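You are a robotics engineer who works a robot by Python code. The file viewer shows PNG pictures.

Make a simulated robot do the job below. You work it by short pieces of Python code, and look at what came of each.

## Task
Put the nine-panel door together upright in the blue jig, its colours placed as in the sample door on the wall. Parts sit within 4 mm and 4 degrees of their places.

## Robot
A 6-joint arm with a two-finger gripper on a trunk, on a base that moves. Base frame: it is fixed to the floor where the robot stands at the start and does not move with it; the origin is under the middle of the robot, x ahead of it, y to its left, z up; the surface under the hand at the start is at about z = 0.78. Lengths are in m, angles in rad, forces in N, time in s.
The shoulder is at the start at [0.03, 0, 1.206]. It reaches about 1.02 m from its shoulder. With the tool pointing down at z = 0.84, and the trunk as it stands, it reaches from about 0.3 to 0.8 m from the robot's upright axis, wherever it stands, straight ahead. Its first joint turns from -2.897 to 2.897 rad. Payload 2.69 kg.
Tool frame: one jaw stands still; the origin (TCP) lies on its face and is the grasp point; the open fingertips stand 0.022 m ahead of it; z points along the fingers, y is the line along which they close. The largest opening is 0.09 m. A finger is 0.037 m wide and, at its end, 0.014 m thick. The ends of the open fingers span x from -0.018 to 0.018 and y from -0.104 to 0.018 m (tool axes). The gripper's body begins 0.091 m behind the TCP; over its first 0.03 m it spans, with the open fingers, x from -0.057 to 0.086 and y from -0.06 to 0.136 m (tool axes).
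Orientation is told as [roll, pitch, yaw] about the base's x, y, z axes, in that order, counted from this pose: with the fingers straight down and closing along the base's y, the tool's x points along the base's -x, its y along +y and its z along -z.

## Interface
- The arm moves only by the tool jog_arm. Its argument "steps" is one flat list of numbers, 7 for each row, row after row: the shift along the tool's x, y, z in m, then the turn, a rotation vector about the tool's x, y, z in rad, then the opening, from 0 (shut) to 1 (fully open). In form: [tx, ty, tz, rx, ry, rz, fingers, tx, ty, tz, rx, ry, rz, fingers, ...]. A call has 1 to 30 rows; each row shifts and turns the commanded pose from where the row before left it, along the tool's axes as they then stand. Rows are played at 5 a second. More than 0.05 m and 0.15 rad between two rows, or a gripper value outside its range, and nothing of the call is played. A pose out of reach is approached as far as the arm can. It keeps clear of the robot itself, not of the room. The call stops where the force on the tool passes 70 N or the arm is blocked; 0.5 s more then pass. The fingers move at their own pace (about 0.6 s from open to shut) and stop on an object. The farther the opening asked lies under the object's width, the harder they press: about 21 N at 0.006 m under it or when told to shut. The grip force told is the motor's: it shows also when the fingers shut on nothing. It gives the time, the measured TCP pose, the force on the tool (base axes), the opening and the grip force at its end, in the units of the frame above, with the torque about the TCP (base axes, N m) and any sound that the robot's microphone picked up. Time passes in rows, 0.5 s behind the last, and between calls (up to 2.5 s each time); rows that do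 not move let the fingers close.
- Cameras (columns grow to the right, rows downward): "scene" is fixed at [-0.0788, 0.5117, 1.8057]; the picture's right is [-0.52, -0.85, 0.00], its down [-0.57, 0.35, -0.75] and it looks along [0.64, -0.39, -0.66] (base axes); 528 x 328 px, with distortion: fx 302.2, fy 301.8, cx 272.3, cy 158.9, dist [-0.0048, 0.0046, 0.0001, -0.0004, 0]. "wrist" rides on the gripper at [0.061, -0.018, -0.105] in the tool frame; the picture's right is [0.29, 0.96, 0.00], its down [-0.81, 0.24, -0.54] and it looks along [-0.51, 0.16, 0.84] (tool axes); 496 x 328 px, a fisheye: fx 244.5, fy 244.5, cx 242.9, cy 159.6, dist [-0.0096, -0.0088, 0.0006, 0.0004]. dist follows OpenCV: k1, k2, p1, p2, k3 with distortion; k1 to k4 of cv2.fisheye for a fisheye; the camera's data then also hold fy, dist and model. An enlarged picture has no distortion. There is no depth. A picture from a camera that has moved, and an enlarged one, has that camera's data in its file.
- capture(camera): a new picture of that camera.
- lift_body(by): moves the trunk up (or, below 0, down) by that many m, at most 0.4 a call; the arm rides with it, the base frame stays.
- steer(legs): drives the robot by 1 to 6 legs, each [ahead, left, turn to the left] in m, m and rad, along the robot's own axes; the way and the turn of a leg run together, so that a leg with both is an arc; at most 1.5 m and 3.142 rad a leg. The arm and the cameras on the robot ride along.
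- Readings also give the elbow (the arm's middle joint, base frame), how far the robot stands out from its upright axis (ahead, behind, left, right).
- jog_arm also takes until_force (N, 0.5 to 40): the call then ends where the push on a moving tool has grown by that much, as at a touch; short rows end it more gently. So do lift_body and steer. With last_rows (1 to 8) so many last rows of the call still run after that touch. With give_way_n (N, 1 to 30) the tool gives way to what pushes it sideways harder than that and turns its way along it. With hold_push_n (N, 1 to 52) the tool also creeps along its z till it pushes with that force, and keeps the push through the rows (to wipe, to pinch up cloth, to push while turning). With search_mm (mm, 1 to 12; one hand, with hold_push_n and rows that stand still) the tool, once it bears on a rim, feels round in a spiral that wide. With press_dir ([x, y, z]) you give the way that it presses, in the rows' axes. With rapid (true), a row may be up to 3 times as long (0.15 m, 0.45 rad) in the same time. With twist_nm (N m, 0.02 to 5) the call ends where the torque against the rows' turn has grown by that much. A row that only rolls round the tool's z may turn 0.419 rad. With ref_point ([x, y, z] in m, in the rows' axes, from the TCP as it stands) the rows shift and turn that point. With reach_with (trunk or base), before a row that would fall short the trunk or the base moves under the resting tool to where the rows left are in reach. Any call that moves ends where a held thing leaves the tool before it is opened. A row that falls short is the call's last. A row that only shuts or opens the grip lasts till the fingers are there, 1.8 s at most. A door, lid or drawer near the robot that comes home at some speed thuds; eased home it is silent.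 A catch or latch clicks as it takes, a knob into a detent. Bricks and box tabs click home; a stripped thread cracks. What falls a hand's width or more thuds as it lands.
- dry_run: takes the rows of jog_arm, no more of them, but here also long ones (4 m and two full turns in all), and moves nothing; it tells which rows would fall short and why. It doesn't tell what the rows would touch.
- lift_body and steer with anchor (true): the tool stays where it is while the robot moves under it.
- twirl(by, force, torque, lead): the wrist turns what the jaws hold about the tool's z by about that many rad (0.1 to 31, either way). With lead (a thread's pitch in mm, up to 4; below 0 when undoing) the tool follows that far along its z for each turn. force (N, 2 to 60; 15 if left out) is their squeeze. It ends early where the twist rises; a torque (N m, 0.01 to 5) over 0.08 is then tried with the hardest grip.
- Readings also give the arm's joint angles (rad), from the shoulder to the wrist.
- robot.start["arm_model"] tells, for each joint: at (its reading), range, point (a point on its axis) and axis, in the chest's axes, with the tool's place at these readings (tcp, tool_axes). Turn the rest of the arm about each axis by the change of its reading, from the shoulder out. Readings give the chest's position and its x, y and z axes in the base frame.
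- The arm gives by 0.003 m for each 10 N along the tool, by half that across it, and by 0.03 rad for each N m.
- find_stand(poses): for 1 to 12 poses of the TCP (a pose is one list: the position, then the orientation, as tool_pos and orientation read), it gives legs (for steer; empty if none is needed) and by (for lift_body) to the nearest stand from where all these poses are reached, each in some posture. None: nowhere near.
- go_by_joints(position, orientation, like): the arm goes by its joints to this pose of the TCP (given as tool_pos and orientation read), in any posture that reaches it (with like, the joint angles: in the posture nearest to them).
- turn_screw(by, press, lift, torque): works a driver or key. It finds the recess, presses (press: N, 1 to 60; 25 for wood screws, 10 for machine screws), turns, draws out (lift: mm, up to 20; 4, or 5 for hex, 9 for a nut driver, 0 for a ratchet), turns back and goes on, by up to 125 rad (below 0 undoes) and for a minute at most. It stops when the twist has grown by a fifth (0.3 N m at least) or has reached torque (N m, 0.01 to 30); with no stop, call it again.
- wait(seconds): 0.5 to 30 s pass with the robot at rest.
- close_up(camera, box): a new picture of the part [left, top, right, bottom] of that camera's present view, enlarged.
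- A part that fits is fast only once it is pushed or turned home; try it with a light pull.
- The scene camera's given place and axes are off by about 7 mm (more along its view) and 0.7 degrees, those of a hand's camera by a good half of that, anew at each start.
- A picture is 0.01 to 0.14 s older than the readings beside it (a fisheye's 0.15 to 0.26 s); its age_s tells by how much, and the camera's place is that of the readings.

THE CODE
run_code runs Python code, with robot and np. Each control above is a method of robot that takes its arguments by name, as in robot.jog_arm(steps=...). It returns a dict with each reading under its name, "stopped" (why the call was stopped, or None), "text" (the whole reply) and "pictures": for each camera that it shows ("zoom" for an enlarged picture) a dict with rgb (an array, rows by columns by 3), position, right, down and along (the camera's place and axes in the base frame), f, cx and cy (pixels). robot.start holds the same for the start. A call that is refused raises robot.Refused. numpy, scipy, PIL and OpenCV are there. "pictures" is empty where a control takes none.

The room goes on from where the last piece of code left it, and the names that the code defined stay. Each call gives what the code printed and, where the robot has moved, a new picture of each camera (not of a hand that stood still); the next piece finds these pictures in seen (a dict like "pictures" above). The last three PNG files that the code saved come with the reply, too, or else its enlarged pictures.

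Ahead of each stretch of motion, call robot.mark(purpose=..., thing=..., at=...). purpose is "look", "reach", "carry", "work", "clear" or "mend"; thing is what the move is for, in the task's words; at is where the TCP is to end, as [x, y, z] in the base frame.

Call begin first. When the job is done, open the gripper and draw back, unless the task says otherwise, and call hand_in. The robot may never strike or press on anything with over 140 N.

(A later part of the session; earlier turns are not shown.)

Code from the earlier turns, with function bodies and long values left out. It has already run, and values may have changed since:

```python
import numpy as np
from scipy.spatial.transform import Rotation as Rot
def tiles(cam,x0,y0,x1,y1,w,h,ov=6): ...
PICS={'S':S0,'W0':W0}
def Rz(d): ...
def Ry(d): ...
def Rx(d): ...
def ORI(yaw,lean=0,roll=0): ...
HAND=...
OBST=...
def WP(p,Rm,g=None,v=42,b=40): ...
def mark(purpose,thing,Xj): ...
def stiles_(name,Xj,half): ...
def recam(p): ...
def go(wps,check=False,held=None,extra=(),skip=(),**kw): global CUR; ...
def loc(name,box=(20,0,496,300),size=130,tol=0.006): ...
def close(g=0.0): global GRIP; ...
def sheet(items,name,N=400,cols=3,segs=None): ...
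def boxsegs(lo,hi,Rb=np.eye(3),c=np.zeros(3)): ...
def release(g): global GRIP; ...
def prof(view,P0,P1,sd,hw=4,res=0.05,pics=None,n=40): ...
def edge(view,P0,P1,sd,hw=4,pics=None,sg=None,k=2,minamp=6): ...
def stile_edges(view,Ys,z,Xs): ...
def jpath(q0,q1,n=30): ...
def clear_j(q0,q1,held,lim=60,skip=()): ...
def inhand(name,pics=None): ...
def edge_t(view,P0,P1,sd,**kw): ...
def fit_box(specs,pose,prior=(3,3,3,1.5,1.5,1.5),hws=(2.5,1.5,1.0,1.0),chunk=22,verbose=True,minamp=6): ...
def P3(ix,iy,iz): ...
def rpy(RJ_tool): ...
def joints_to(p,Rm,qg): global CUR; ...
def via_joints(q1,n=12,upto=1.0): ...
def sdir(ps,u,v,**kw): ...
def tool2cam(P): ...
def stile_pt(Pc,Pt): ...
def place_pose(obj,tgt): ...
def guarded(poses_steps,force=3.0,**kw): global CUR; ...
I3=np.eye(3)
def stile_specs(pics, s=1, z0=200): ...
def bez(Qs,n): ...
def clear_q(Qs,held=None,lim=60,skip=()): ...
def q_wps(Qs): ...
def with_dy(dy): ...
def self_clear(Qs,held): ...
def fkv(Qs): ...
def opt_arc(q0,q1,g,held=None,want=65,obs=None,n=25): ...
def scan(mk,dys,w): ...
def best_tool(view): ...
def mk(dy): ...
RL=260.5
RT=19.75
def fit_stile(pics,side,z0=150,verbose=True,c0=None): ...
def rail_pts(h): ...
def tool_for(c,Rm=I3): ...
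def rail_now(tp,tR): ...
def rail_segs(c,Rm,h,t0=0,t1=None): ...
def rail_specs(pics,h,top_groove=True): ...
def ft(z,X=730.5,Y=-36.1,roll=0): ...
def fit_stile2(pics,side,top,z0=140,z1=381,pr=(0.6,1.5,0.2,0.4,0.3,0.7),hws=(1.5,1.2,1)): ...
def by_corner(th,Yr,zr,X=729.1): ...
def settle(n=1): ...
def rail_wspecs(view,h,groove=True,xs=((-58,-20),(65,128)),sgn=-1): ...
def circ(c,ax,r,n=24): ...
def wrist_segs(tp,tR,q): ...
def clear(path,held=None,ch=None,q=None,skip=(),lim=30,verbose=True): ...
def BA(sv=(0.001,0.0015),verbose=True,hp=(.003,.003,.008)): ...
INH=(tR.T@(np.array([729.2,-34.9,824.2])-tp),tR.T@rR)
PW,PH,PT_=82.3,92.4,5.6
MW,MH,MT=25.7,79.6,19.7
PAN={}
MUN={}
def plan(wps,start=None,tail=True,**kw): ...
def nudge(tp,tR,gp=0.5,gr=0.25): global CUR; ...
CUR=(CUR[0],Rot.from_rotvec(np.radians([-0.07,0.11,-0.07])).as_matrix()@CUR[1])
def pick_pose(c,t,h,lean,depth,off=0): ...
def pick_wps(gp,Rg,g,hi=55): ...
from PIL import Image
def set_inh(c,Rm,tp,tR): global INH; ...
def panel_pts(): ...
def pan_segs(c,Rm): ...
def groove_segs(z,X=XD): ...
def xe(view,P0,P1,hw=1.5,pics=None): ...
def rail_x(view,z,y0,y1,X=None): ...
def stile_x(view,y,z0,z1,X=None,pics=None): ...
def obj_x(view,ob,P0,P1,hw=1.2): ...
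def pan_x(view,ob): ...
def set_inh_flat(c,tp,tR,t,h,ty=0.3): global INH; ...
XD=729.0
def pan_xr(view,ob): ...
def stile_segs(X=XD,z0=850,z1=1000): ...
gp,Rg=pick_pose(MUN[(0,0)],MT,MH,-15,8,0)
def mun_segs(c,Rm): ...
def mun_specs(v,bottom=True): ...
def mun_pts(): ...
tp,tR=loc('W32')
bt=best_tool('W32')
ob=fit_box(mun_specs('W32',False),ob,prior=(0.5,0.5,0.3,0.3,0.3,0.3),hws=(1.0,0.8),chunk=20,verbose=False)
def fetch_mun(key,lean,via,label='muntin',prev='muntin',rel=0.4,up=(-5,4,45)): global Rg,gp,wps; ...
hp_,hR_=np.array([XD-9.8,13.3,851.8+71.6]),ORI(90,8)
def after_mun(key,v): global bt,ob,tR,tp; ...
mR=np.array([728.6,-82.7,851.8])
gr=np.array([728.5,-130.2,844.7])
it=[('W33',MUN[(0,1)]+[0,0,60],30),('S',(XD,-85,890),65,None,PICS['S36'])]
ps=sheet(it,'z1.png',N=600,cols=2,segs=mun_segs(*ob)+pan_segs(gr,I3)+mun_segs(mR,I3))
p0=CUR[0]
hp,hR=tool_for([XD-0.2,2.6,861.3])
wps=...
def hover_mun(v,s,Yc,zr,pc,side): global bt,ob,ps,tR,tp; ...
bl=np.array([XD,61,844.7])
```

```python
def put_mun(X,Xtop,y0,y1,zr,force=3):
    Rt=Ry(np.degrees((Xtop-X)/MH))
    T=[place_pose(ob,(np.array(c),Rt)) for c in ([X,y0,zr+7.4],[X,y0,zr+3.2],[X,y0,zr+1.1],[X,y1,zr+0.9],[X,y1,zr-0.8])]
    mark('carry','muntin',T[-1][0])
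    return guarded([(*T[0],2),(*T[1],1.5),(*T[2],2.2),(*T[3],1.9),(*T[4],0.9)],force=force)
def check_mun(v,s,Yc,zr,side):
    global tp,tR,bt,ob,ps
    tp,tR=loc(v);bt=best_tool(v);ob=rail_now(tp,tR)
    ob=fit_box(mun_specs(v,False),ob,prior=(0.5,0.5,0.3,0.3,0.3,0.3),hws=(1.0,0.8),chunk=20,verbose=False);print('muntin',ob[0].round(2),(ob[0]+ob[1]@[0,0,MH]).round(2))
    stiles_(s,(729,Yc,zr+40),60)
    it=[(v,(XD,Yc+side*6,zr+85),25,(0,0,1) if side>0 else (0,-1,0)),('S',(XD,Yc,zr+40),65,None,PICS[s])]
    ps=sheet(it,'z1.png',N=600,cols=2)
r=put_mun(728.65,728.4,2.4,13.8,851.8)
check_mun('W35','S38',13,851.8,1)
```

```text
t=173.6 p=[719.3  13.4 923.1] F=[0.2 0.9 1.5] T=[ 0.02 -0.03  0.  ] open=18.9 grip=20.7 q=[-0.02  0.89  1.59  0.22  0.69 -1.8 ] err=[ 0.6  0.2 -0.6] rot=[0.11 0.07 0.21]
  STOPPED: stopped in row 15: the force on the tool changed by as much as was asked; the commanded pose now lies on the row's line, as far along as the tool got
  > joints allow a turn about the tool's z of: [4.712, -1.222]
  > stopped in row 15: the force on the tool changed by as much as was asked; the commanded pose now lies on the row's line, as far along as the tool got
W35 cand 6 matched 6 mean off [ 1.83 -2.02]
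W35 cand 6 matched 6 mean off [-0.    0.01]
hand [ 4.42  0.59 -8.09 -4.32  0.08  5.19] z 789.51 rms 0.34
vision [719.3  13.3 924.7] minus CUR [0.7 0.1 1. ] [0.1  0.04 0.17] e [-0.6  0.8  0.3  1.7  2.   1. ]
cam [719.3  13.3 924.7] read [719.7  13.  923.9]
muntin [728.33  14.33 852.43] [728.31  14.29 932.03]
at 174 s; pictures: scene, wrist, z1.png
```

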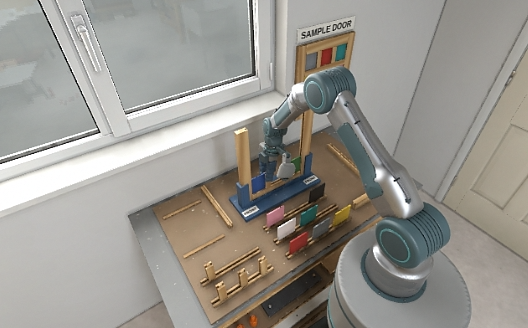

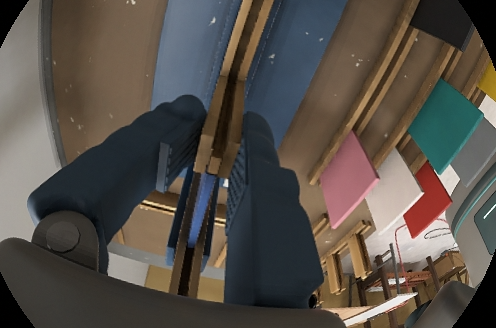

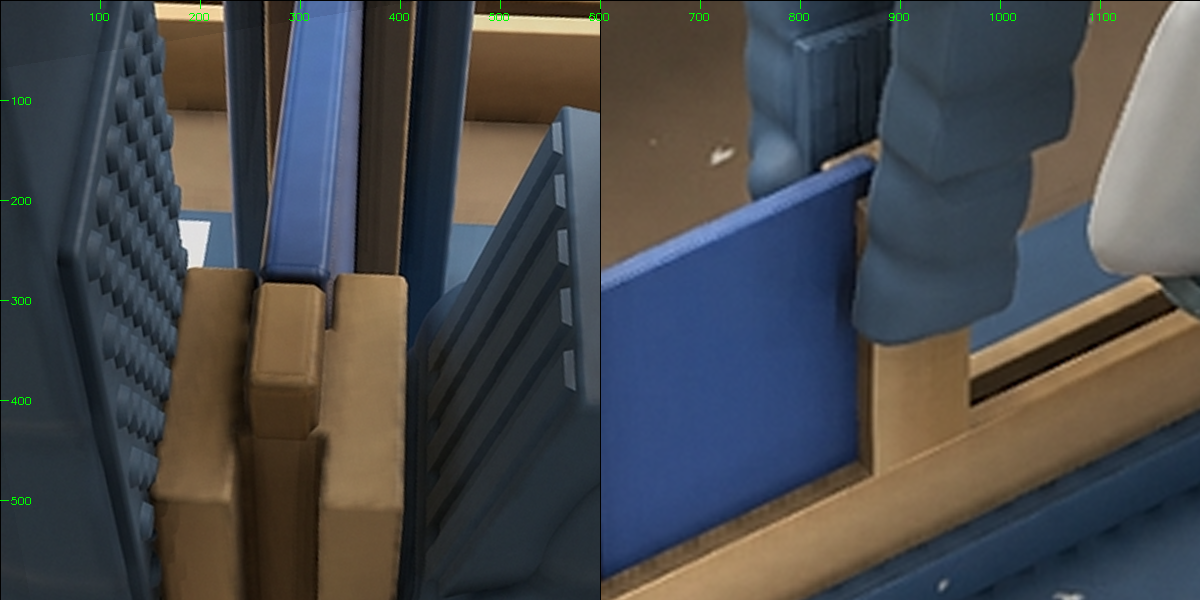

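```python
OBST['munL']=((718.5,1,852),(739,27.5,938))
def fetch_pan(key,lean,off,via,up=(-5,0,45),hi=50):
    global wps,gp,Rg
    gp,Rg=pick_pose(PAN[key],PT_,PH,lean,10,off);p0=CUR[0]
    Rmid=Rot.from_matrix([CUR[1],Rg]).mean().as_matrix()
    wps=[WP(p0+[-2.5,0,4],CUR[1],v=12,b=2),WP(p0+up,CUR[1],v=30,b=20)]+[WP(v_,Rmid,g=0.24,b=60) for v_ in via]+pick_wps(gp,Rg,0.24,hi=hi)
    return go(wps,check=True)
P=fetch_pan('white',0,0,[[610,35,975]],up=(-5,-3,45))
for x in P: print(x[0].round(0),round(x[2],2))
```

```text
rows 12
ikerr 0.0000 qmin [-0.24  0.6   1.57  0.    0.13 -1.79] qmax [-0.01  0.9   2.29  0.22  0.73 -1.4 ] dq 0.14 {('fing', 'row'): (6, 0), ('fing', 'munL'): (-1, 0), ('body', 'stileL'): (26, 4), ('fing', 'p_white'): (-1, 12), ('fing', 'p_pink'): (20, 12)}
[719.  13. 924.] 0.0
[716.  13. 935.] 0.0
[710.  12. 963.] 0.01
[674.  20. 971.] 0.09
[634.  30. 972.] 0.18
[597.  40. 965.] 0.22
[563.  52. 953.] 0.24
[531.  63. 938.] 0.24
[503.  73. 920.] 0.24
[497.  75. 896.] 0.24
[499.  75. 878.] 0.24
[501.  75. 872.] 0.24
[501.  75. 872.] 0.24
at 174 s; pictures: none, as the robot has not moved
```

```python
mark('clear','muntin',wps[1]['p'])
release(0.4)
mark('reach','white panel',gp)
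r=go(wps);r=close()
NT=np.array([0.003,-1,-0.0055]);NT/=np.linalg.norm(NT)
def after_pan(key,v):
    global tp,tR,bt,INH
    del OBST['p_'+key]
    tp,tR=loc(v);bt=best_tool(v);p_,R_=bt
    n=R_@NT;Rp=Rot.from_rotvec(np.cross([1,0,0],n)).as_matrix()
    top=R_.T@(PAN[key]+[0,0,PH-12]-p_);print('face y was',round(top[1]+PT_/2,2));top[1]=0.85-PT_/2
    Ri=R_.T@Rp;INH=(top-Ri@[0,0,PH-12],Ri);print('INH',INH[0].round(2));nudge(*bt,0.7,0.3)
after_pan('white','W36')
ob=rail_now(tp,tR)
def pan_xm(view,ob):
    a=PT_/2;b=PW/2
    print('near edge low',obj_x(view,ob,(-a,-b+.5,14),(-a,-b+.5,35)),'high',obj_x(view,ob,(-a,-b+.5,60),(-a,-b+.5,88)),
      'top near',obj_x(view,ob,(-a,-b+2,PH-.5),(-a,-b+20,PH-.5)),'top far',obj_x(view,ob,(-a,b-14,PH-.5),(-a,b-2,PH-.5)),obj_x(view,ob,(a,b-14,PH-.5),(a,b-2,PH-.5)))
    c,Rm=ob;print(' ends',edge(view,c+Rm@[-1.5,-b,PH-.3],c+Rm@[1.5,-b,PH-.3],(0,1,0),hw=2.5,k=3),edge(view,c+Rm@[-1.5,b,PH-.3],c+Rm@[1.5,b,PH-.3],(0,1,0),hw=2.5,k=3))
pan_xm('W36',ob)
stiles_('S39',(729,-35,890),110)
mL=np.array([728.6,14.2,851.8])
it=[('W36',PAN['white']+[0,-20,80],50),('S',(XD,-35,890),110,None,PICS['S39'])]
ps=sheet(it,'z1.png',N=700,cols=2,segs=pan_segs(*ob)+mun_segs(mL,I3)+mun_segs(mR,I3))
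hp,hR=tool_for([728.6,-34.25,941.5]);p0=CUR[0]
wps=[WP(p0+[0,0,18],CUR[1],v=14,b=5),WP(p0+[0,-3,122],CUR[1],v=42,b=25),WP([640,-22,hp[2]+26],hR,b=50),WP(hp+[-4,0,26],hR,b=20),WP(hp+[0,0,7],hR,v=18,b=4),WP(hp,hR,v=6)]
P=go(wps,check=True,held=panel_pts());print(hp)
```

```text
t=174.3 p=[718.9  13.6 923.4] F=[ 0.8 -0.3  1. ] T=[-0.   -0.01  0.  ] open=35.9 grip=0.0 q=[-0.02  0.89  1.59  0.22  0.69 -1.8 ] err=[ 0.2  0.5 -0.3] rot=[0.11 0.19 0.22]
  > mean force: [0.03, -0.1, 0.59]
  > joints allow a turn about the tool's z of: [4.712, -1.222]
t=176.9 p=[501.2  76.4 872. ] F=[-0.6 -0.2  0.1] T=[ 0.01 -0.03  0.  ] open=22.0 grip=0.0 q=[-0.24  0.74  2.27  0.02  0.12 -1.41] err=[-0.3  1.   0. ] rot=[0.06 0.   0.14]
  > joints allow a turn about the tool's z of: [4.363, -1.571]
t=177.7 p=[501.4  76.2 871.7] F=[-0.  -0.4 -0.6] T=[-0.01 -0.01 -0.04] open=6.0 grip=20.6 q=[-0.24  0.74  2.27  0.01  0.13 -1.41] err=[-0.1  0.8 -0.3] rot=[0.06 0.   0.14]
  > mean force: [0.24, -0.09, -0.23]
  > joints allow a turn about the tool's z of: [4.363, -1.571]
W36 cand 7 matched 7 mean off [-0.65 -2.38]
W36 cand 7 matched 7 mean off [ 0.01 -0.02]
hand [ 4.39  0.6  -8.08 -4.38  0.12  5.18] z 789.48 rms 0.34
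vision [502.3  75.7 873.1] minus CUR [0.8 0.3 1.1] [0.09 0.03 0.09] e [ 0.4  1.2  0.5  0.9  0.9 -0.5]
cam [502.3  75.7 873.1] read [501.8  75.8 872.6]
face y was 0.59
INH [ 0.49 -2.39 83.23]
near edge low (-0.05, 66) high (-0.05, 107) top near (-0.05, 93) top far (0.3, 43) (0.85, -28)
 ends [(-0.45, -13), (-0.05, 32), (0.7, -17)] [(-0.5, 6), (-0.05, -84), (0.4, 9)]
rows 14
ikerr 0.0000 qmin [-0.23  0.44  1.53  0.    0.13 -1.64] qmax [ 0.01  0.75  2.29  0.01  0.9  -1.41] dq 0.15 {('fing', 'p_pink'): (19, 0), ('held', 'bench'): (1, 0), ('held', 'p_teal'): (26, 3), ('held', 'row'): (13, 14), ('held', 'row2'): (15, 13), ('held', 'munR'): (4, 14), ('held', 'munL'): (4, 14)}
[ 726.6644  -33.8713 1024.7395]
at 178 s; pictures: scene, wrist, z1.png
```

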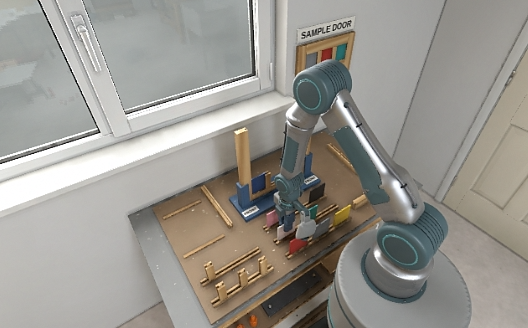

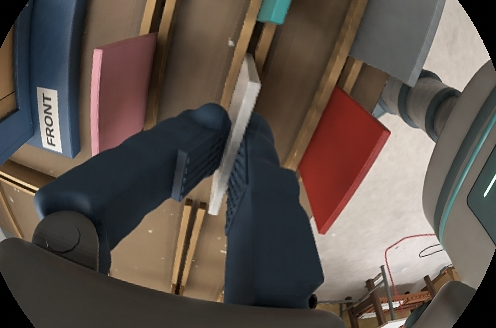

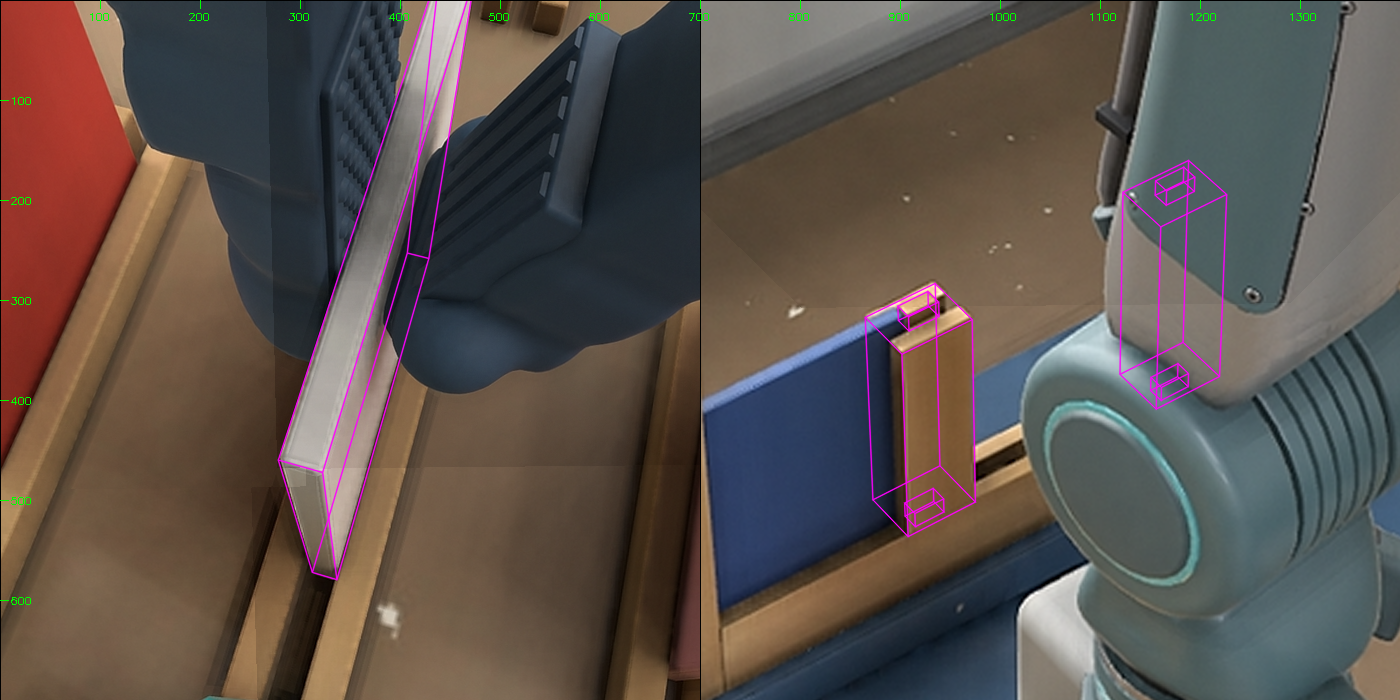

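```python
mark('carry','white panel',hp+[0,0,-97])
r=go(wps)
def hover_mid(v,s,zr,mL,mR):
    global tp,tR,bt,ob,ps,oL,oR
    tp,tR=loc(v);bt=best_tool(v);ob=rail_now(tp,tR);print('panel',ob[0].round(2),np.degrees(Rot.from_matrix(ob[1]).as_rotvec()).round(2))
    pan_xm(v,ob)
    stiles_(s,(729,-35,zr+90),90)
    it=[(v,mR+[0,6,83],22,(0,-1,0)),(v,mL+[0,-6,83],22,(0,-1,0)),('S',(XD,-35,zr+90),80,None,PICS[s])]
    ps=sheet(it,'z1.png',N=500);ps=sheet(it,'z2.png',N=500,segs=pan_segs(*ob)+mun_segs(mL,I3)+mun_segs(mR,I3))
hover_mid('W37','S40',851.8,mL,mR)
```

```text
t=180.7 p=[ 727.2  -33.5 1024. ] F=[ 0.3 -0.3 -0.7] T=[-0.01  0.02 -0.01] open=6.0 grip=20.0 q=[ 0.01  0.74  1.54  0.01  0.86 -1.65] err=[ 0.6  0.4 -0.7] rot=[0.27 0.03 0.02]
  > joints allow a turn about the tool's z of: [4.538, -1.222]
W37 cand 20 matched 19 mean off [1.01 0.17]
W37 cand 20 matched 19 mean off [ 0.01 -0.  ]
hand [ 4.39  0.61 -8.14 -4.43  0.15  5.22] z 789.5 rms 0.33
vision [ 728.   -34.  1027.4] minus CUR [ 1.4 -0.1  2.7] [ 0.24  0.07 -0.02] e [ 0.5 -1.1  1.9  1.3  1.8  0.6]
cam [ 728.   -34.  1027.4] read [ 727.6  -33.8 1024.9]
panel [729.85 -34.03 944.19] [ 0.24  0.07 -0.02]
near edge low (-0.15, 58) high (-0.1, 70) top near (-0.1, 95) top far (-0.3, 98) (1.0, -50)
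 ends [(0.05, 53), (0.7, -19), (1.1, 10)] [(-0.0, -141), (0.45, 10), (1.8, 8)]
at 181 s; pictures: scene, wrist, z1.png, z2.png
```

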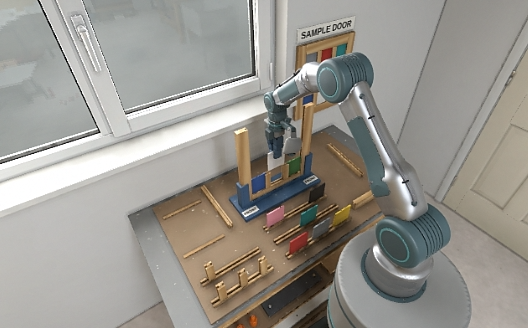

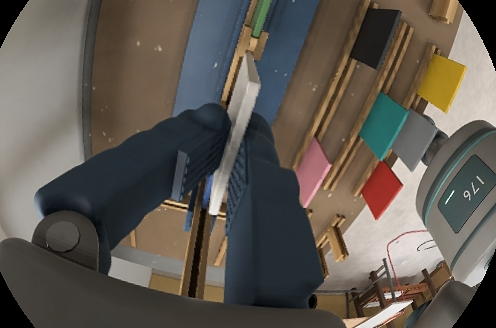

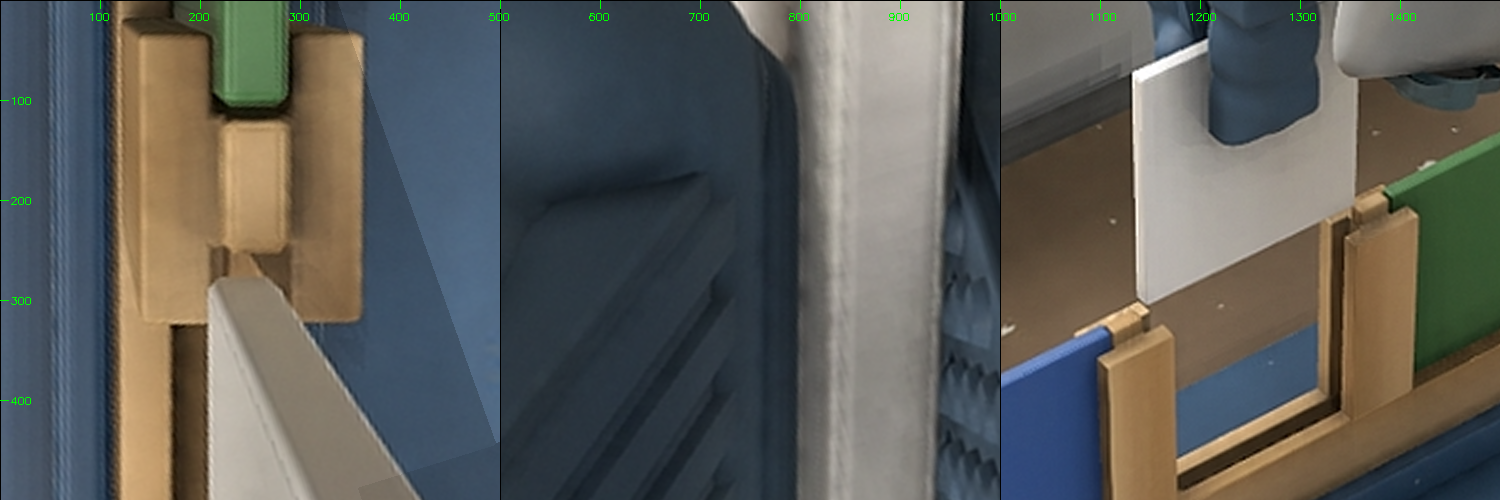

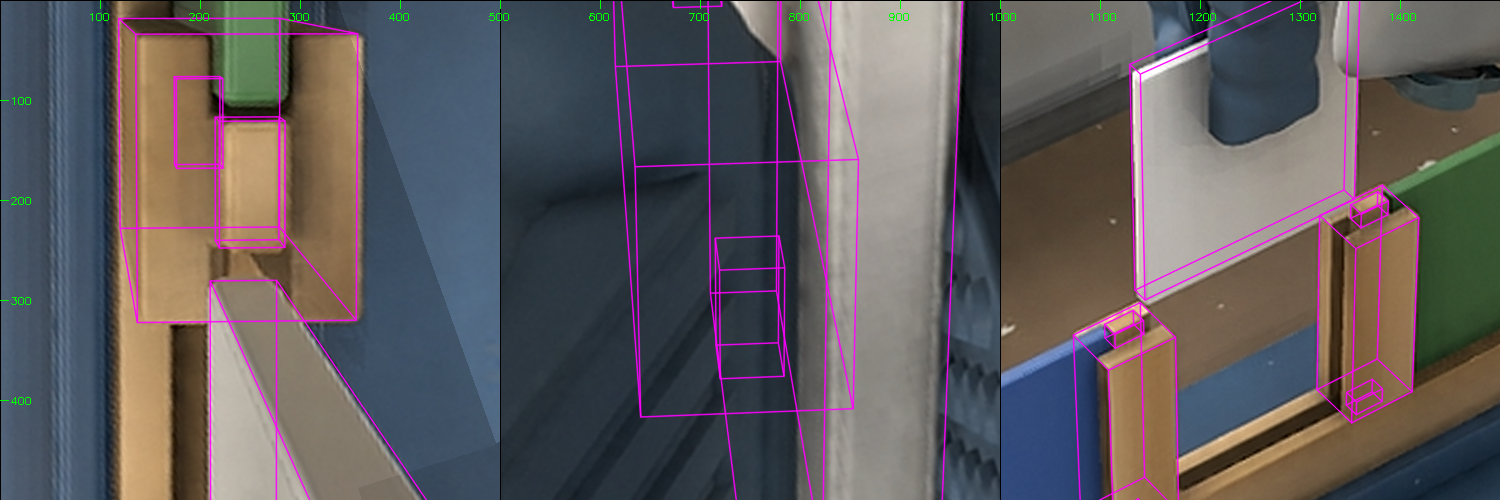

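```python
def mun_top(v,m,pics=None,hw=1.5):
    a,b=MT/2,MW/2
    ex=[xe(v,m+[x,-b+2,MH],m+[x,b-2,MH],hw,pics) for x in (-a,a)]
    ey=[edge(v,m+[x0,y,MH],m+[x1,y,MH],(0,1,0),hw=2,k=1,pics=pics) for y in (-b,b) for x0,x1 in ((-a+1,-4.5),(4.5,a-1))]
    print('muntin top',m[:2],ex,ey)
mun_top('W37',mR)
def mun_sspecs(pics):
    a,b=MT/2,MW/2
    return [('S',pics,(-a,b,4),(-a,b,MH-3)),('S',pics,(-a,-b,4),(-a,-b,MH-3)),('S',pics,(-a,-b+1,MH),(-a,b-1,MH)),('S',pics,(a,-b+1,MH),(a,b-1,MH)),('S',pics,(-a+1,-b,MH),(-4.5,-b,MH))]
for m in (mL,mR):
    o=fit_box(mun_sspecs(PICS['S40']),(m,I3),prior=(0.5,1.5,0.05,0.1,0.5,0.5),hws=(1.5,1,1),chunk=20);print((o[0]+o[1]@[0,0,MH]).round(2))
stile_x('W37',95.9,960,1000)
for y0,y1 in ((-70,-60),(-60,-45)): print([xe('W37',(XD+x,y0,851.8),(XD+x,y1,851.8)) for x in (3.65,RT/2)])
Image.fromarray(seen['scene']['rgb'][:10,:10]).save('z1.png')
```

```text
muntin top [728.6 -82.7] [(-0.45, 45), (-0.35, -26)] [[(0.1, 30)], [(0.1, 39)], [(0.15, -33)], [(0.2, -58)]]
shift [0.33 0.03 0.  ] +- [0.32 0.18 0.05] rot [0.01 0.25 0.48] +- [0.09 0.24 0.39]
 res {0: (4, -0.12), 1: (4, 0.07), 2: (1, -0.07), 3: (1, -0.02), 4: (1, 0.04)}
[729.28  14.21 931.4 ]
shift [ 0.32 -0.41  0.  ] +- [0.32 0.19 0.05] rot [ 0.02  0.19 -0.07] +- [0.1  0.24 0.45]
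 res {0: (3, 0.41), 1: (4, 0.0), 2: (1, -0.05), 3: (1, 0.0), 4: (1, -0.04)}
[729.19 -83.14 931.4 ]
stile 95.9 960 1000 [(0.05, -28), (-0.25, -31), (-0.6, 47), (-0.75, 31)]
[None, (-0.3, -47)]
[(-0.45, 41), (-0.3, -50)]
at 181 s; pictures: z1.png
```

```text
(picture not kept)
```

```python
ob=(np.array([729.75,-34.03,943.0]),ob[1])
def put_mid(X,X2,Y,zr,force=3):
    T=[place_pose(ob,(np.array(c),I3)) for c in ([X,Y,zr+87.5],[X,Y,zr+77],[X2,Y,zr+2.5],[X2,Y,zr-3],[X2,Y,zr-8.2])]
    mark('carry','panel',T[-1][0])
    return guarded([(*T[0],2),(*T[1],2.2),(*T[2],5),(*T[3],2),(*T[4],1.4)],force=force)
r=put_mid(728.35,728.5,-34.15,851.8)
tp,tR=loc('W38');bt=best_tool('W38');ob=rail_now(*bt);print('panel',ob[0].round(2),np.degrees(Rot.from_matrix(ob[1]).as_rotvec()).round(2))
stiles_('S41',(729,-35,900),90)
it=[('W38',mR+[0,6,83],22,(0,-1,0)),('W38',mL+[0,-6,83],22,(0,-1,0)),('S',(XD,-35,900),80,None,PICS['S41'])]
ps=sheet(it,'z1.png',N=500)
```

```text
t=187.2 p=[724.2 -34.5 928. ] F=[0.3 0.4 0.1] T=[ 0.04 -0.06 -0.04] open=6.0 grip=20.1 q=[ 0.01  0.89  1.56  0.    0.69 -1.64] err=[-1.2 -0.8 -0.7] rot=[ 0.23 -0.42 -0.11]
  STOPPED: stopped in row 30: the force on the tool changed by as much as was asked; the commanded pose now lies on the row's line, as far along as the tool got
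  > joints allow a turn about the tool's z of: [4.538, -1.222]
  > stopped in row 30: the force on the tool changed by as much as was asked; the commanded pose now lies on the row's line, as far along as the tool got
W38 cand 11 matched 11 mean off [-0.63 -1.13]
W38 cand 12 matched 12 mean off [-0.02  0.02]
hand [ 4.38  0.59 -8.15 -4.49  0.13  5.27] z 789.5 rms 0.33
vision [725.6 -34.3 928.8] minus CUR [ 0.3 -0.7  0.1] [ 0.22 -0.32 -0.1 ] e [ 0.4  0.  -0.   2.3 -0.6 -1.7]
cam [725.6 -34.3 928.8] read [724.6 -34.8 928.9]
panel [727.67 -34.96 845.62] [-0.02 -0.44 -0.09]
at 187 s; pictures: scene, wrist, z1.png
```

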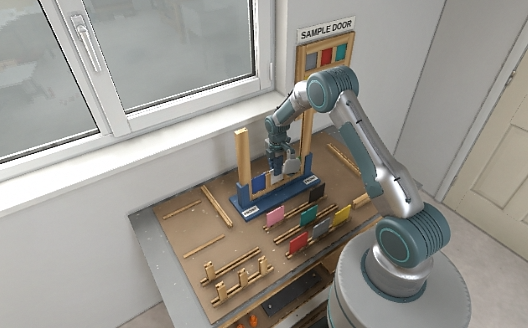

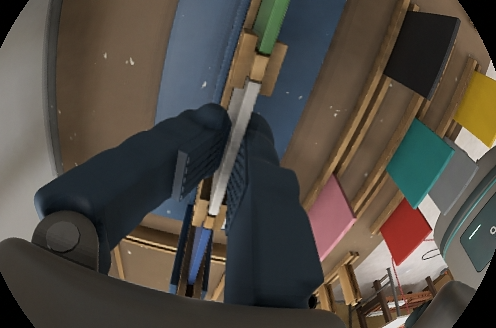

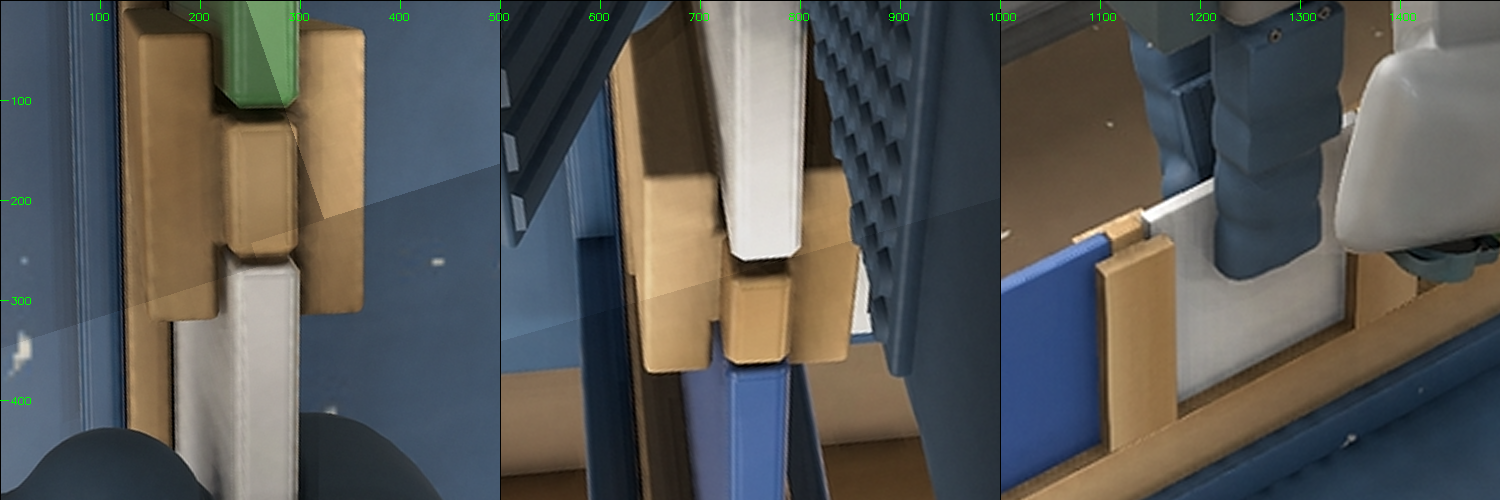

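```python
PICS['S42']=tiles('scene',315,130,380,190,44,30)
cm=np.array([(569.8+828.6)/2,(-412.4-440.5)/2,789.6]);ang=-6.2
Rm_=Rz(ang-90)
cm=cm+Rz(ang)@[0,-RT/2,0]
HM=27.8
it=[('S',cm+Rm_@[0,-115,14],35,None,PICS['S42']),('S',cm+[0,0,14],150,None,PICS['S42']),('S',cm+Rm_@[0,115,14],35,None,PICS['S42'])]
ps=sheet(it,'z1.png',N=500);ps=sheet(it,'z2.png',N=500,segs=rail_segs(cm,Rm_,HM,7.2,HM-7.2));print(cm,Rm_.round(3))
```

```text
[ 698.1335 -436.2672  789.6   ] [[-0.108  0.994  0.   ]
 [-0.994 -0.108 -0.   ]
 [-0.     0.     1.   ]]
at 187 s; pictures: z1.png, z2.png
```

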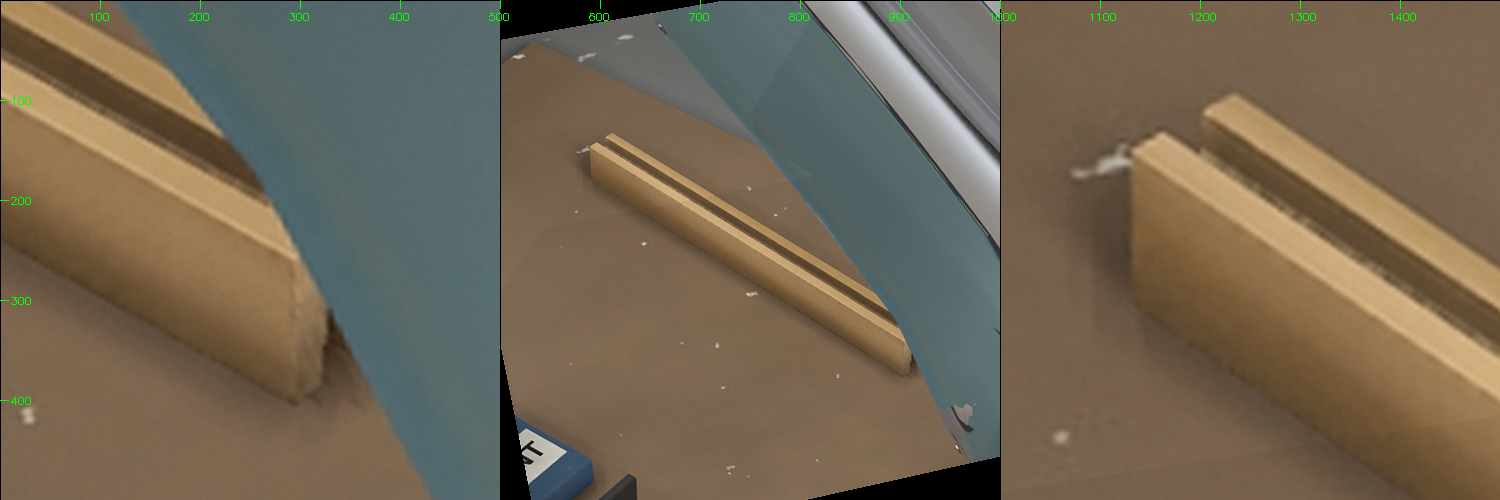

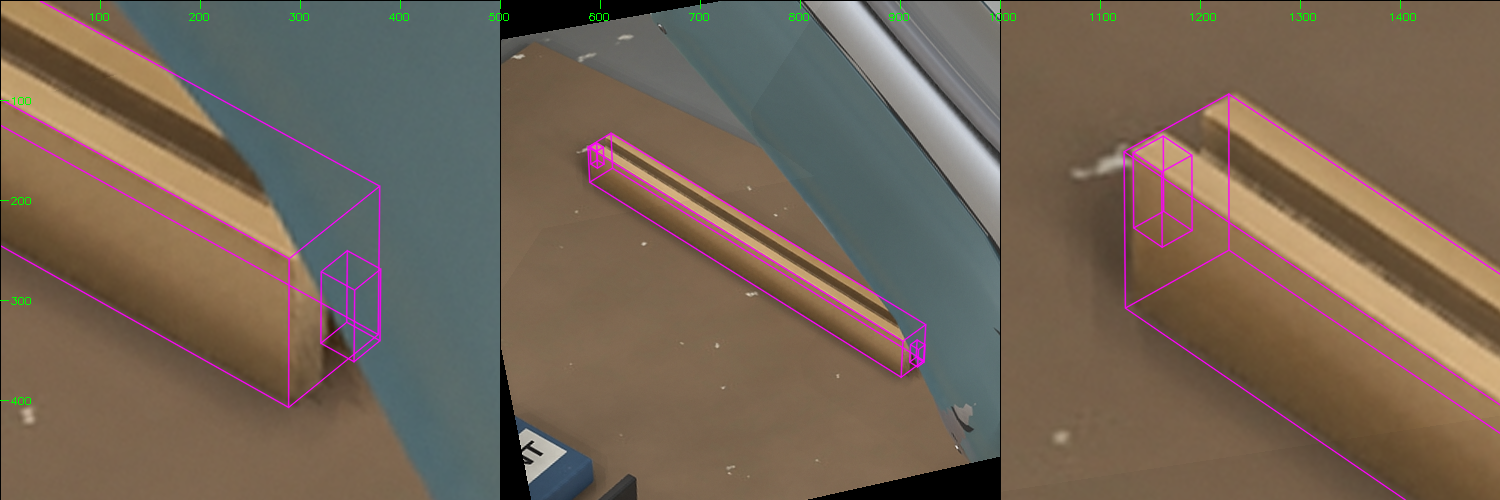

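```python
a,l=RT/2,RL/2;pc=PICS['S42']
sp_=[('S',pc,(-a,-l+3,0),(-a,l-3,0)),('S',pc,(-a,-l+3,HM),(-a,l-3,HM)),('S',pc,(a,-l+50,HM),(a,l-3,HM)),('S',pc,(-a,l,2),(-a,l,HM-2)),('S',pc,(-a,-l,2),(-a,-l,HM-2)),('S',pc,(-a+1,l,HM),(-4.5,l,HM)),('S',pc,(a-1,l,HM),(4.5,l,HM))]
midR=fit_box(sp_,(cm,Rm_),prior=(2,2,0.1,0.05,0.05,0.5),hws=(2.5,1.5,1,1))
print(midR[0],np.degrees(Rot.from_matrix(midR[1]).as_rotvec()))
yaw=np.degrees(Rot.from_matrix(midR[1]).as_rotvec())[2]+90
Rg=ORI(yaw);ny=Rg[:,1]
gp=midR[0]+ny*(RT/2-0.6)+[0,0,814.8-789.6];print(gp,Rg.round(2))
OBST['door']=((718,-167,807),(741,96,938))
for k in ('row','row2','munL','munR'): OBST.pop(k,None)
OBST['midR']=((566,-460,789),(832,-412,818))
p0=CUR[0]
wps=[WP(p0+[-2.5,0,4],CUR[1],v=12,b=2),WP(p0+[-5,0,45],CUR[1],v=30,b=20),WP([600,-75,985],ORI(78),g=0.4,b=60),WP([570,-270,975],ORI(40),b=70),WP([665,-415,925],ORI(yaw+3),b=50),
     WP(gp+ny*5+[0,0,50],Rg,b=25,v=38),WP(gp+ny*3.5+[0,0,9],Rg,v=24,b=5),WP(gp,Rg,v=7)]
P=go(wps,check=True)
for x in P: print(x[0].round(0),round(x[2],2))
print({k:(v.min(0),v.max(0)) for k,v in HAND.items()})
```

```text
shift [-0.45 -0.52 -0.01] +- [0.21 0.11 0.1 ] rot [-0.02  0.   -0.12] +- [0.05 0.05 0.06]
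 res {0: (11, -0.15), 1: (12, 0.05), 2: (9, 0.05), 3: (1, -0.1), 5: (1, 0.04), 6: (1, -0.04)}
[ 697.6823 -436.788   789.5939] [ -0.0172  -0.0163 -96.3195]
[ 698.7032 -427.5693  814.7939] [[-0.99  0.11  0.  ]
 [ 0.11  0.99  0.  ]
 [ 0.    0.   -1.  ]]
rows 21
ikerr 0.0001 qmin [ 0.    0.61  0.84 -0.    0.56 -1.64] qmax [ 0.58  1.37  1.97  0.    0.94 -0.53] dq 0.16 {('fing', 'door'): (-4, 0), ('fing', 'midR'): (2, 21)}
[725. -34. 929.] 0.0
[722. -34. 940.] 0.0
[717. -35. 968.] 0.01
[681. -47. 977.] 0.13
[642. -62. 981.] 0.26
[610. -87. 983.] 0.36
[ 593. -124.  982.] 0.4
[ 587. -163.  981.] 0.4
[ 581. -202.  978.] 0.4
[ 578. -239.  976.] 0.4
[ 582. -272.  971.] 0.4
[ 592. -302.  964.] 0.4
[ 608. -328.  955.] 0.4
[ 624. -353.  946.] 0.4
[ 641. -379.  938.] 0.4
[ 660. -404.  924.] 0.4
[ 681. -419.  896.] 0.4
[ 696. -422.  865.] 0.4
[ 699. -424.  839.] 0.4
[ 699. -425.  821.] 0.4
[ 699. -427.  815.] 0.4
[ 699. -428.  815.] 0.4
{'body': (array([ -57.,  -65., -150.]), array([ 57.,  60., -91.])), 'cam': (array([  45.,  -40., -135.]), array([ 86.,   5., -91.])), 'pod': (array([ -42.,   60., -185.]), array([ 42., 145., -85.])), 'neck': (array([ -45.,  -45., -200.]), array([  45.,   45., -150.])), 'fing': (array([-18., -55., -90.]), array([18., 26., -5.]))}
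at 187 s; pictures: none, as the robot has not moved
```

```python
gp[2]=815.2
wps[-3:]=[WP(gp+ny*5+[0,0,50],Rg,b=25,v=38),WP(gp+ny*3.5+[0,0,9],Rg,v=22,b=5),WP(gp,Rg,v=6)]
mark('clear','white panel',wps[1]['p'])
release(0.24)
mark('reach','mid rail',gp)
r=go(wps);r=close()
tp,tR=loc('W39');bt=best_tool('W39');print((bt[0]-CUR[0]).round(2),np.degrees(Rot.from_matrix(bt[1]@CUR[1].T).as_rotvec()).round(2))
PICS['S43']=tiles('scene',215,90,345,225,66,46)
PICS['S44']=tiles('scene',315,130,380,190,44,30)
it=[('W39',midR[0]+midR[1]@[0,-35,28],45),('W39',midR[0]+midR[1]@[0,110,28],35),('S',midR[0]+[0,0,14],150,None,PICS['S44'])]
ps=sheet(it,'z1.png',N=500,segs=rail_segs(*midR,HM,7.2,HM-7.2))
ps=sheet([('S',(XD,-35,900),170,None,PICS['S43'])],'z2.png',N=1000,cols=1)
```

```text
t=188.1 p=[723.6 -34.9 927.6] F=[ 0.1  0.7 -0.4] T=[ 0.    0.03 -0.06] open=22.0 grip=0.1 q=[ 0.01  0.89  1.57  0.    0.69 -1.64] err=[-1.7 -1.3 -1.1] rot=[ 0.23 -0.3  -0.11]
  > mean force: [0.6, 0.54, 0.4]
  > joints allow a turn about the tool's z of: [4.538, -1.222]
t=193.2 p=[ 698.5 -428.2  812.1] F=[ 0.2 -0.1  0.6] T=[-0.02  0.01 -0.03] open=36.1 grip=0.0 q=[ 0.58  1.36  0.87  0.    0.91 -0.53] err=[-0.2 -0.7 -3.1] rot=[ 0.22 -0.08  0.03]
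  > joints allow a turn about the tool's z of: [3.491, -2.443]
t=194.0 p=[ 697.9 -427.5  814. ] F=[0.3 0.2 0.6] T=[-0.01 -0.03  0.02] open=19.4 grip=21.3 q=[ 0.58  1.36  0.87  0.    0.91 -0.53] err=[-0.8  0.1 -1.2] rot=[0.23 0.03 0.03]
  > mean force: [-0.15, 0.04, 0.12]
  > joints allow a turn about the tool's z of: [3.491, -2.443]
W39 cand 12 matched 12 mean off [-0.82 -1.26]
W39 cand 12 matched 12 mean off [ 0.04 -0.07]
hand [ 4.44  0.6  -8.13 -4.5   0.04  5.42] z 789.44 rms 0.34
vision [ 698.2 -427.2  814.3] minus CUR [-0.5  0.4 -0.9] [0.28 0.08 0.01] e [ 0.5  0.9 -0.1  0.1 -1.3  1.4]
cam [ 698.2 -427.2  814.3] read [ 697.6 -427.9  814.9]
[-0.81  0.02 -0.63] [0.26 0.06 0.02]
at 194 s; pictures: scene, wrist, z1.png, z2.png
```

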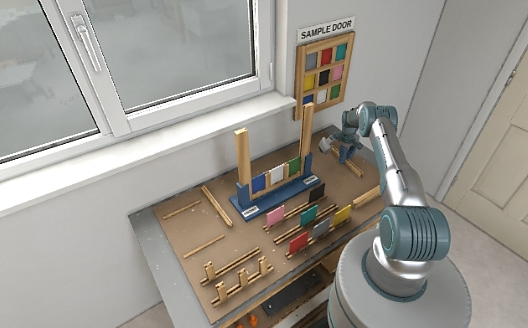

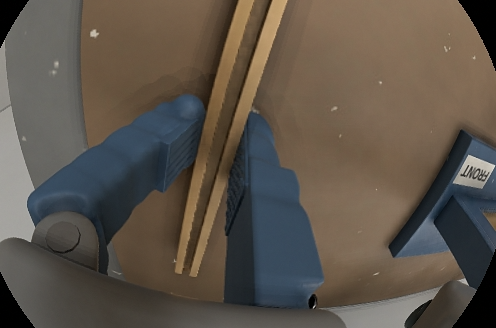

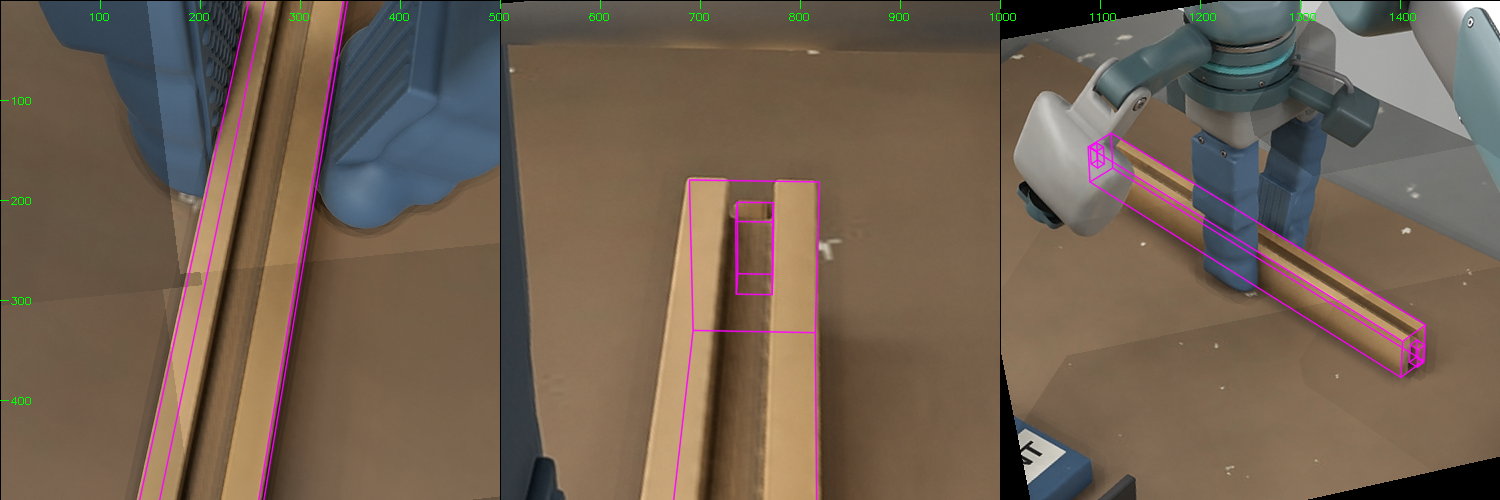

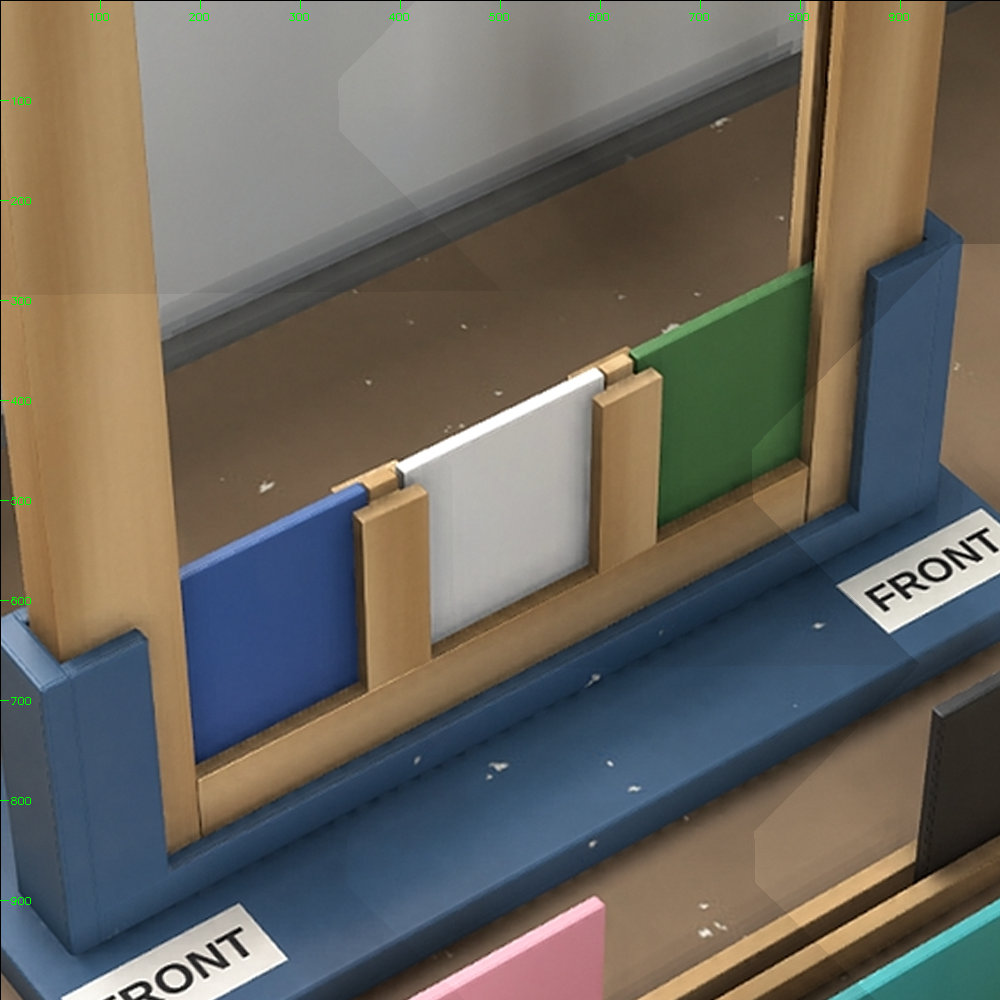

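```python
pc=PICS['S44'];o0=(midR[0],midR[1]@Rz(180))
sp_=[('S',pc,(a,l-3,0),(a,40,0)),('S',pc,(a,l-3,HM),(a,40,HM)),('S',pc,(a,-25,0),(a,-85,0)),('S',pc,(a,-45,HM),(a,-95,HM)),('S',pc,(a,l,2),(a,l,HM-2)),('S',pc,(-a,l-3,HM),(-a,40,HM))]
sp_+=rail_wspecs('W39',HM,xs=((-75,-20),(65,128)))+[('W39',None,(x0,-l,HM),(x1,-l,HM)) for x0,x1 in ((-a+1,-4.5),(4.5,a-1))]
ob=fit_box(sp_,o0,prior=(1,1,0.2,0.1,0.4,0.3),hws=(1.5,1,1))
set_inh(*ob,tp,tR);print(np.degrees(Rot.from_matrix(INH[1].T@ORI(-90).T).as_rotvec()).round(2),'face y',(INH[0]+INH[1]@[a,0,15]).round(2))
nudge(*bt,0.7,0.3)
sL=fit_stile2(PICS['S43'],'L',(729.2,118.5));sR=fit_stile2(PICS['S43'],'R',(729.2,-188.1))
sL0=fit_stile2(PICS['S27'],'L',(729.2,118.5));sR0=fit_stile2(PICS['S27'],'R',(729.2,-188.1))
def top_corners(pics,side,zt=1192.8):
    yi=96.2 if side=='L' else -165.8;s=1 if side=='L' else -1;X=729.2
    ex=[edge('S',(X+x,yi+s*10,zt),(X+x,yi+s*42,zt),(1,0,0),hw=2.5,pics=pics,k=2) for x in (-9.87,9.87)]
    ey=[edge('S',(X-8,y,zt),(X+8,y,zt),(0,1,0),hw=2.5,pics=pics,k=2) for y in (yi,yi+s*44.6)]
    print(side,'X',ex,'Y inner/outer',ey)
for nm in ('S27','S43'):
    for s_ in 'LR': top_corners(PICS[nm],s_)
it=[('S',(729,110,1185),35,None,PICS['S43']),('S',(729,-180,1185),35,None,PICS['S43'])]
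tops=boxsegs((719.33,96.2,1100),(739.07,140.8,1192.8))+boxsegs((719.33,-210.4,1100),(739.07,-165.8,1192.8))
ps=sheet(it,'z1.png',N=600,cols=2,segs=tops)
def rail_pts(h):
    g=np.stack(np.meshgrid(np.linspace(-RT/2,RT/2,2),np.linspace(-RL/2-6,RL/2+6,25),np.linspace(0,h,3)),-1).reshape(-1,3);return INH[0]+g@INH[1].T
del OBST['midR']
hp,hR=tool_for([729.2,-36.5,1203.5],Rx(-2.5));p0=CUR[0];print(hp)
wps=[WP(p0+[0,0,16],CUR[1],v=14,b=5),WP(p0+[0,3,90],CUR[1],v=42,b=50),WP([715,-385,1130],ORI(-62),b=60),WP([730,-350,1262],ORI(-88),b=45),WP(hp+[0,-8,30],hR,b=25),WP(hp+[0,0,7],hR,v=16,b=4),WP(hp,hR,v=5)]
P=go(wps,check=True,held=rail_pts(HM))
```

```text
shift [0.31 0.42 0.04] +- [0.45 0.08 0.1 ] rot [ 0.01 -0.07 -0.01] +- [0.1  0.07 0.03]
 res {0: (4, 0.05), 1: (4, -0.1), 2: (2, -0.5), 3: (2, 0.05), 5: (4, 0.05), 6: (2, -0.07), 7: (2, 0.06), 8: (2, 0.11), 9: (3, -0.04), 10: (3, 0.06), 11: (3, -0.04), 12: (3, 0.01), 13: (3, -0.04), 14: (1, 0.08), 15: (1, -0.12)}
INH [-0.84 -9.27 24.61]
[ 0.18 -0.27  0.02] face y [-0.79  0.68  9.65]
L foot [730.82 118.09 807.6 ] top [ 730.61  117.77 1191.6 ] rot [ 0.05 -0.03 -0.19]
R foot [ 730.47 -189.97  807.6 ] top [ 730.6  -189.94 1191.6 ] rot [-0.01  0.02 -0.32]
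L foot [730.82 118.16 807.6 ] top [ 730.6   117.78 1191.6 ] rot [ 0.06 -0.03 -0.2 ]
R foot [ 730.47 -189.86  807.6 ] top [ 730.56 -189.96 1191.6 ] rot [ 0.01  0.01 -0.23]
L X [[(0.2, 58)], [(-0.35, -53), (1.1, 9)]] Y inner/outer [[(0.5, 30), (1.6, -11)], [(0.65, -79), (1.75, 10)]]
R X [[(0.35, 43), (1.85, -7)], [(-0.3, -91), (1.2, 20)]] Y inner/outer [[(-1.15, 9), (0.2, -22)], [(-1.7, -13), (-0.3, 61)]]
L X [[(0.2, 58)], [(-0.35, -52), (1.1, 9)]] Y inner/outer [[(0.5, 29), (1.55, -11)], [(0.65, -78), (1.75, 10)]]
R X [[(0.4, 36), (1.9, -6)], [(-0.3, -96), (1.2, 20)]] Y inner/outer [[(-1.15, 9), (0.2, -23)], [(-1.75, -15), (-0.35, 72)]]
[ 738.3527  -34.6619 1228.0948]
rows 25
ikerr 0.0001 qmin [-0.01  0.56  0.7  -0.04  0.92 -0.53] qmax [0.58 1.37 1.27 0.   1.59 1.53] dq 0.15 {('held', 'bench'): (1, 0), ('held', 'stileR'): (16, 25), ('held', 'stileL'): (5, 25)}
at 194 s; pictures: z1.png
```

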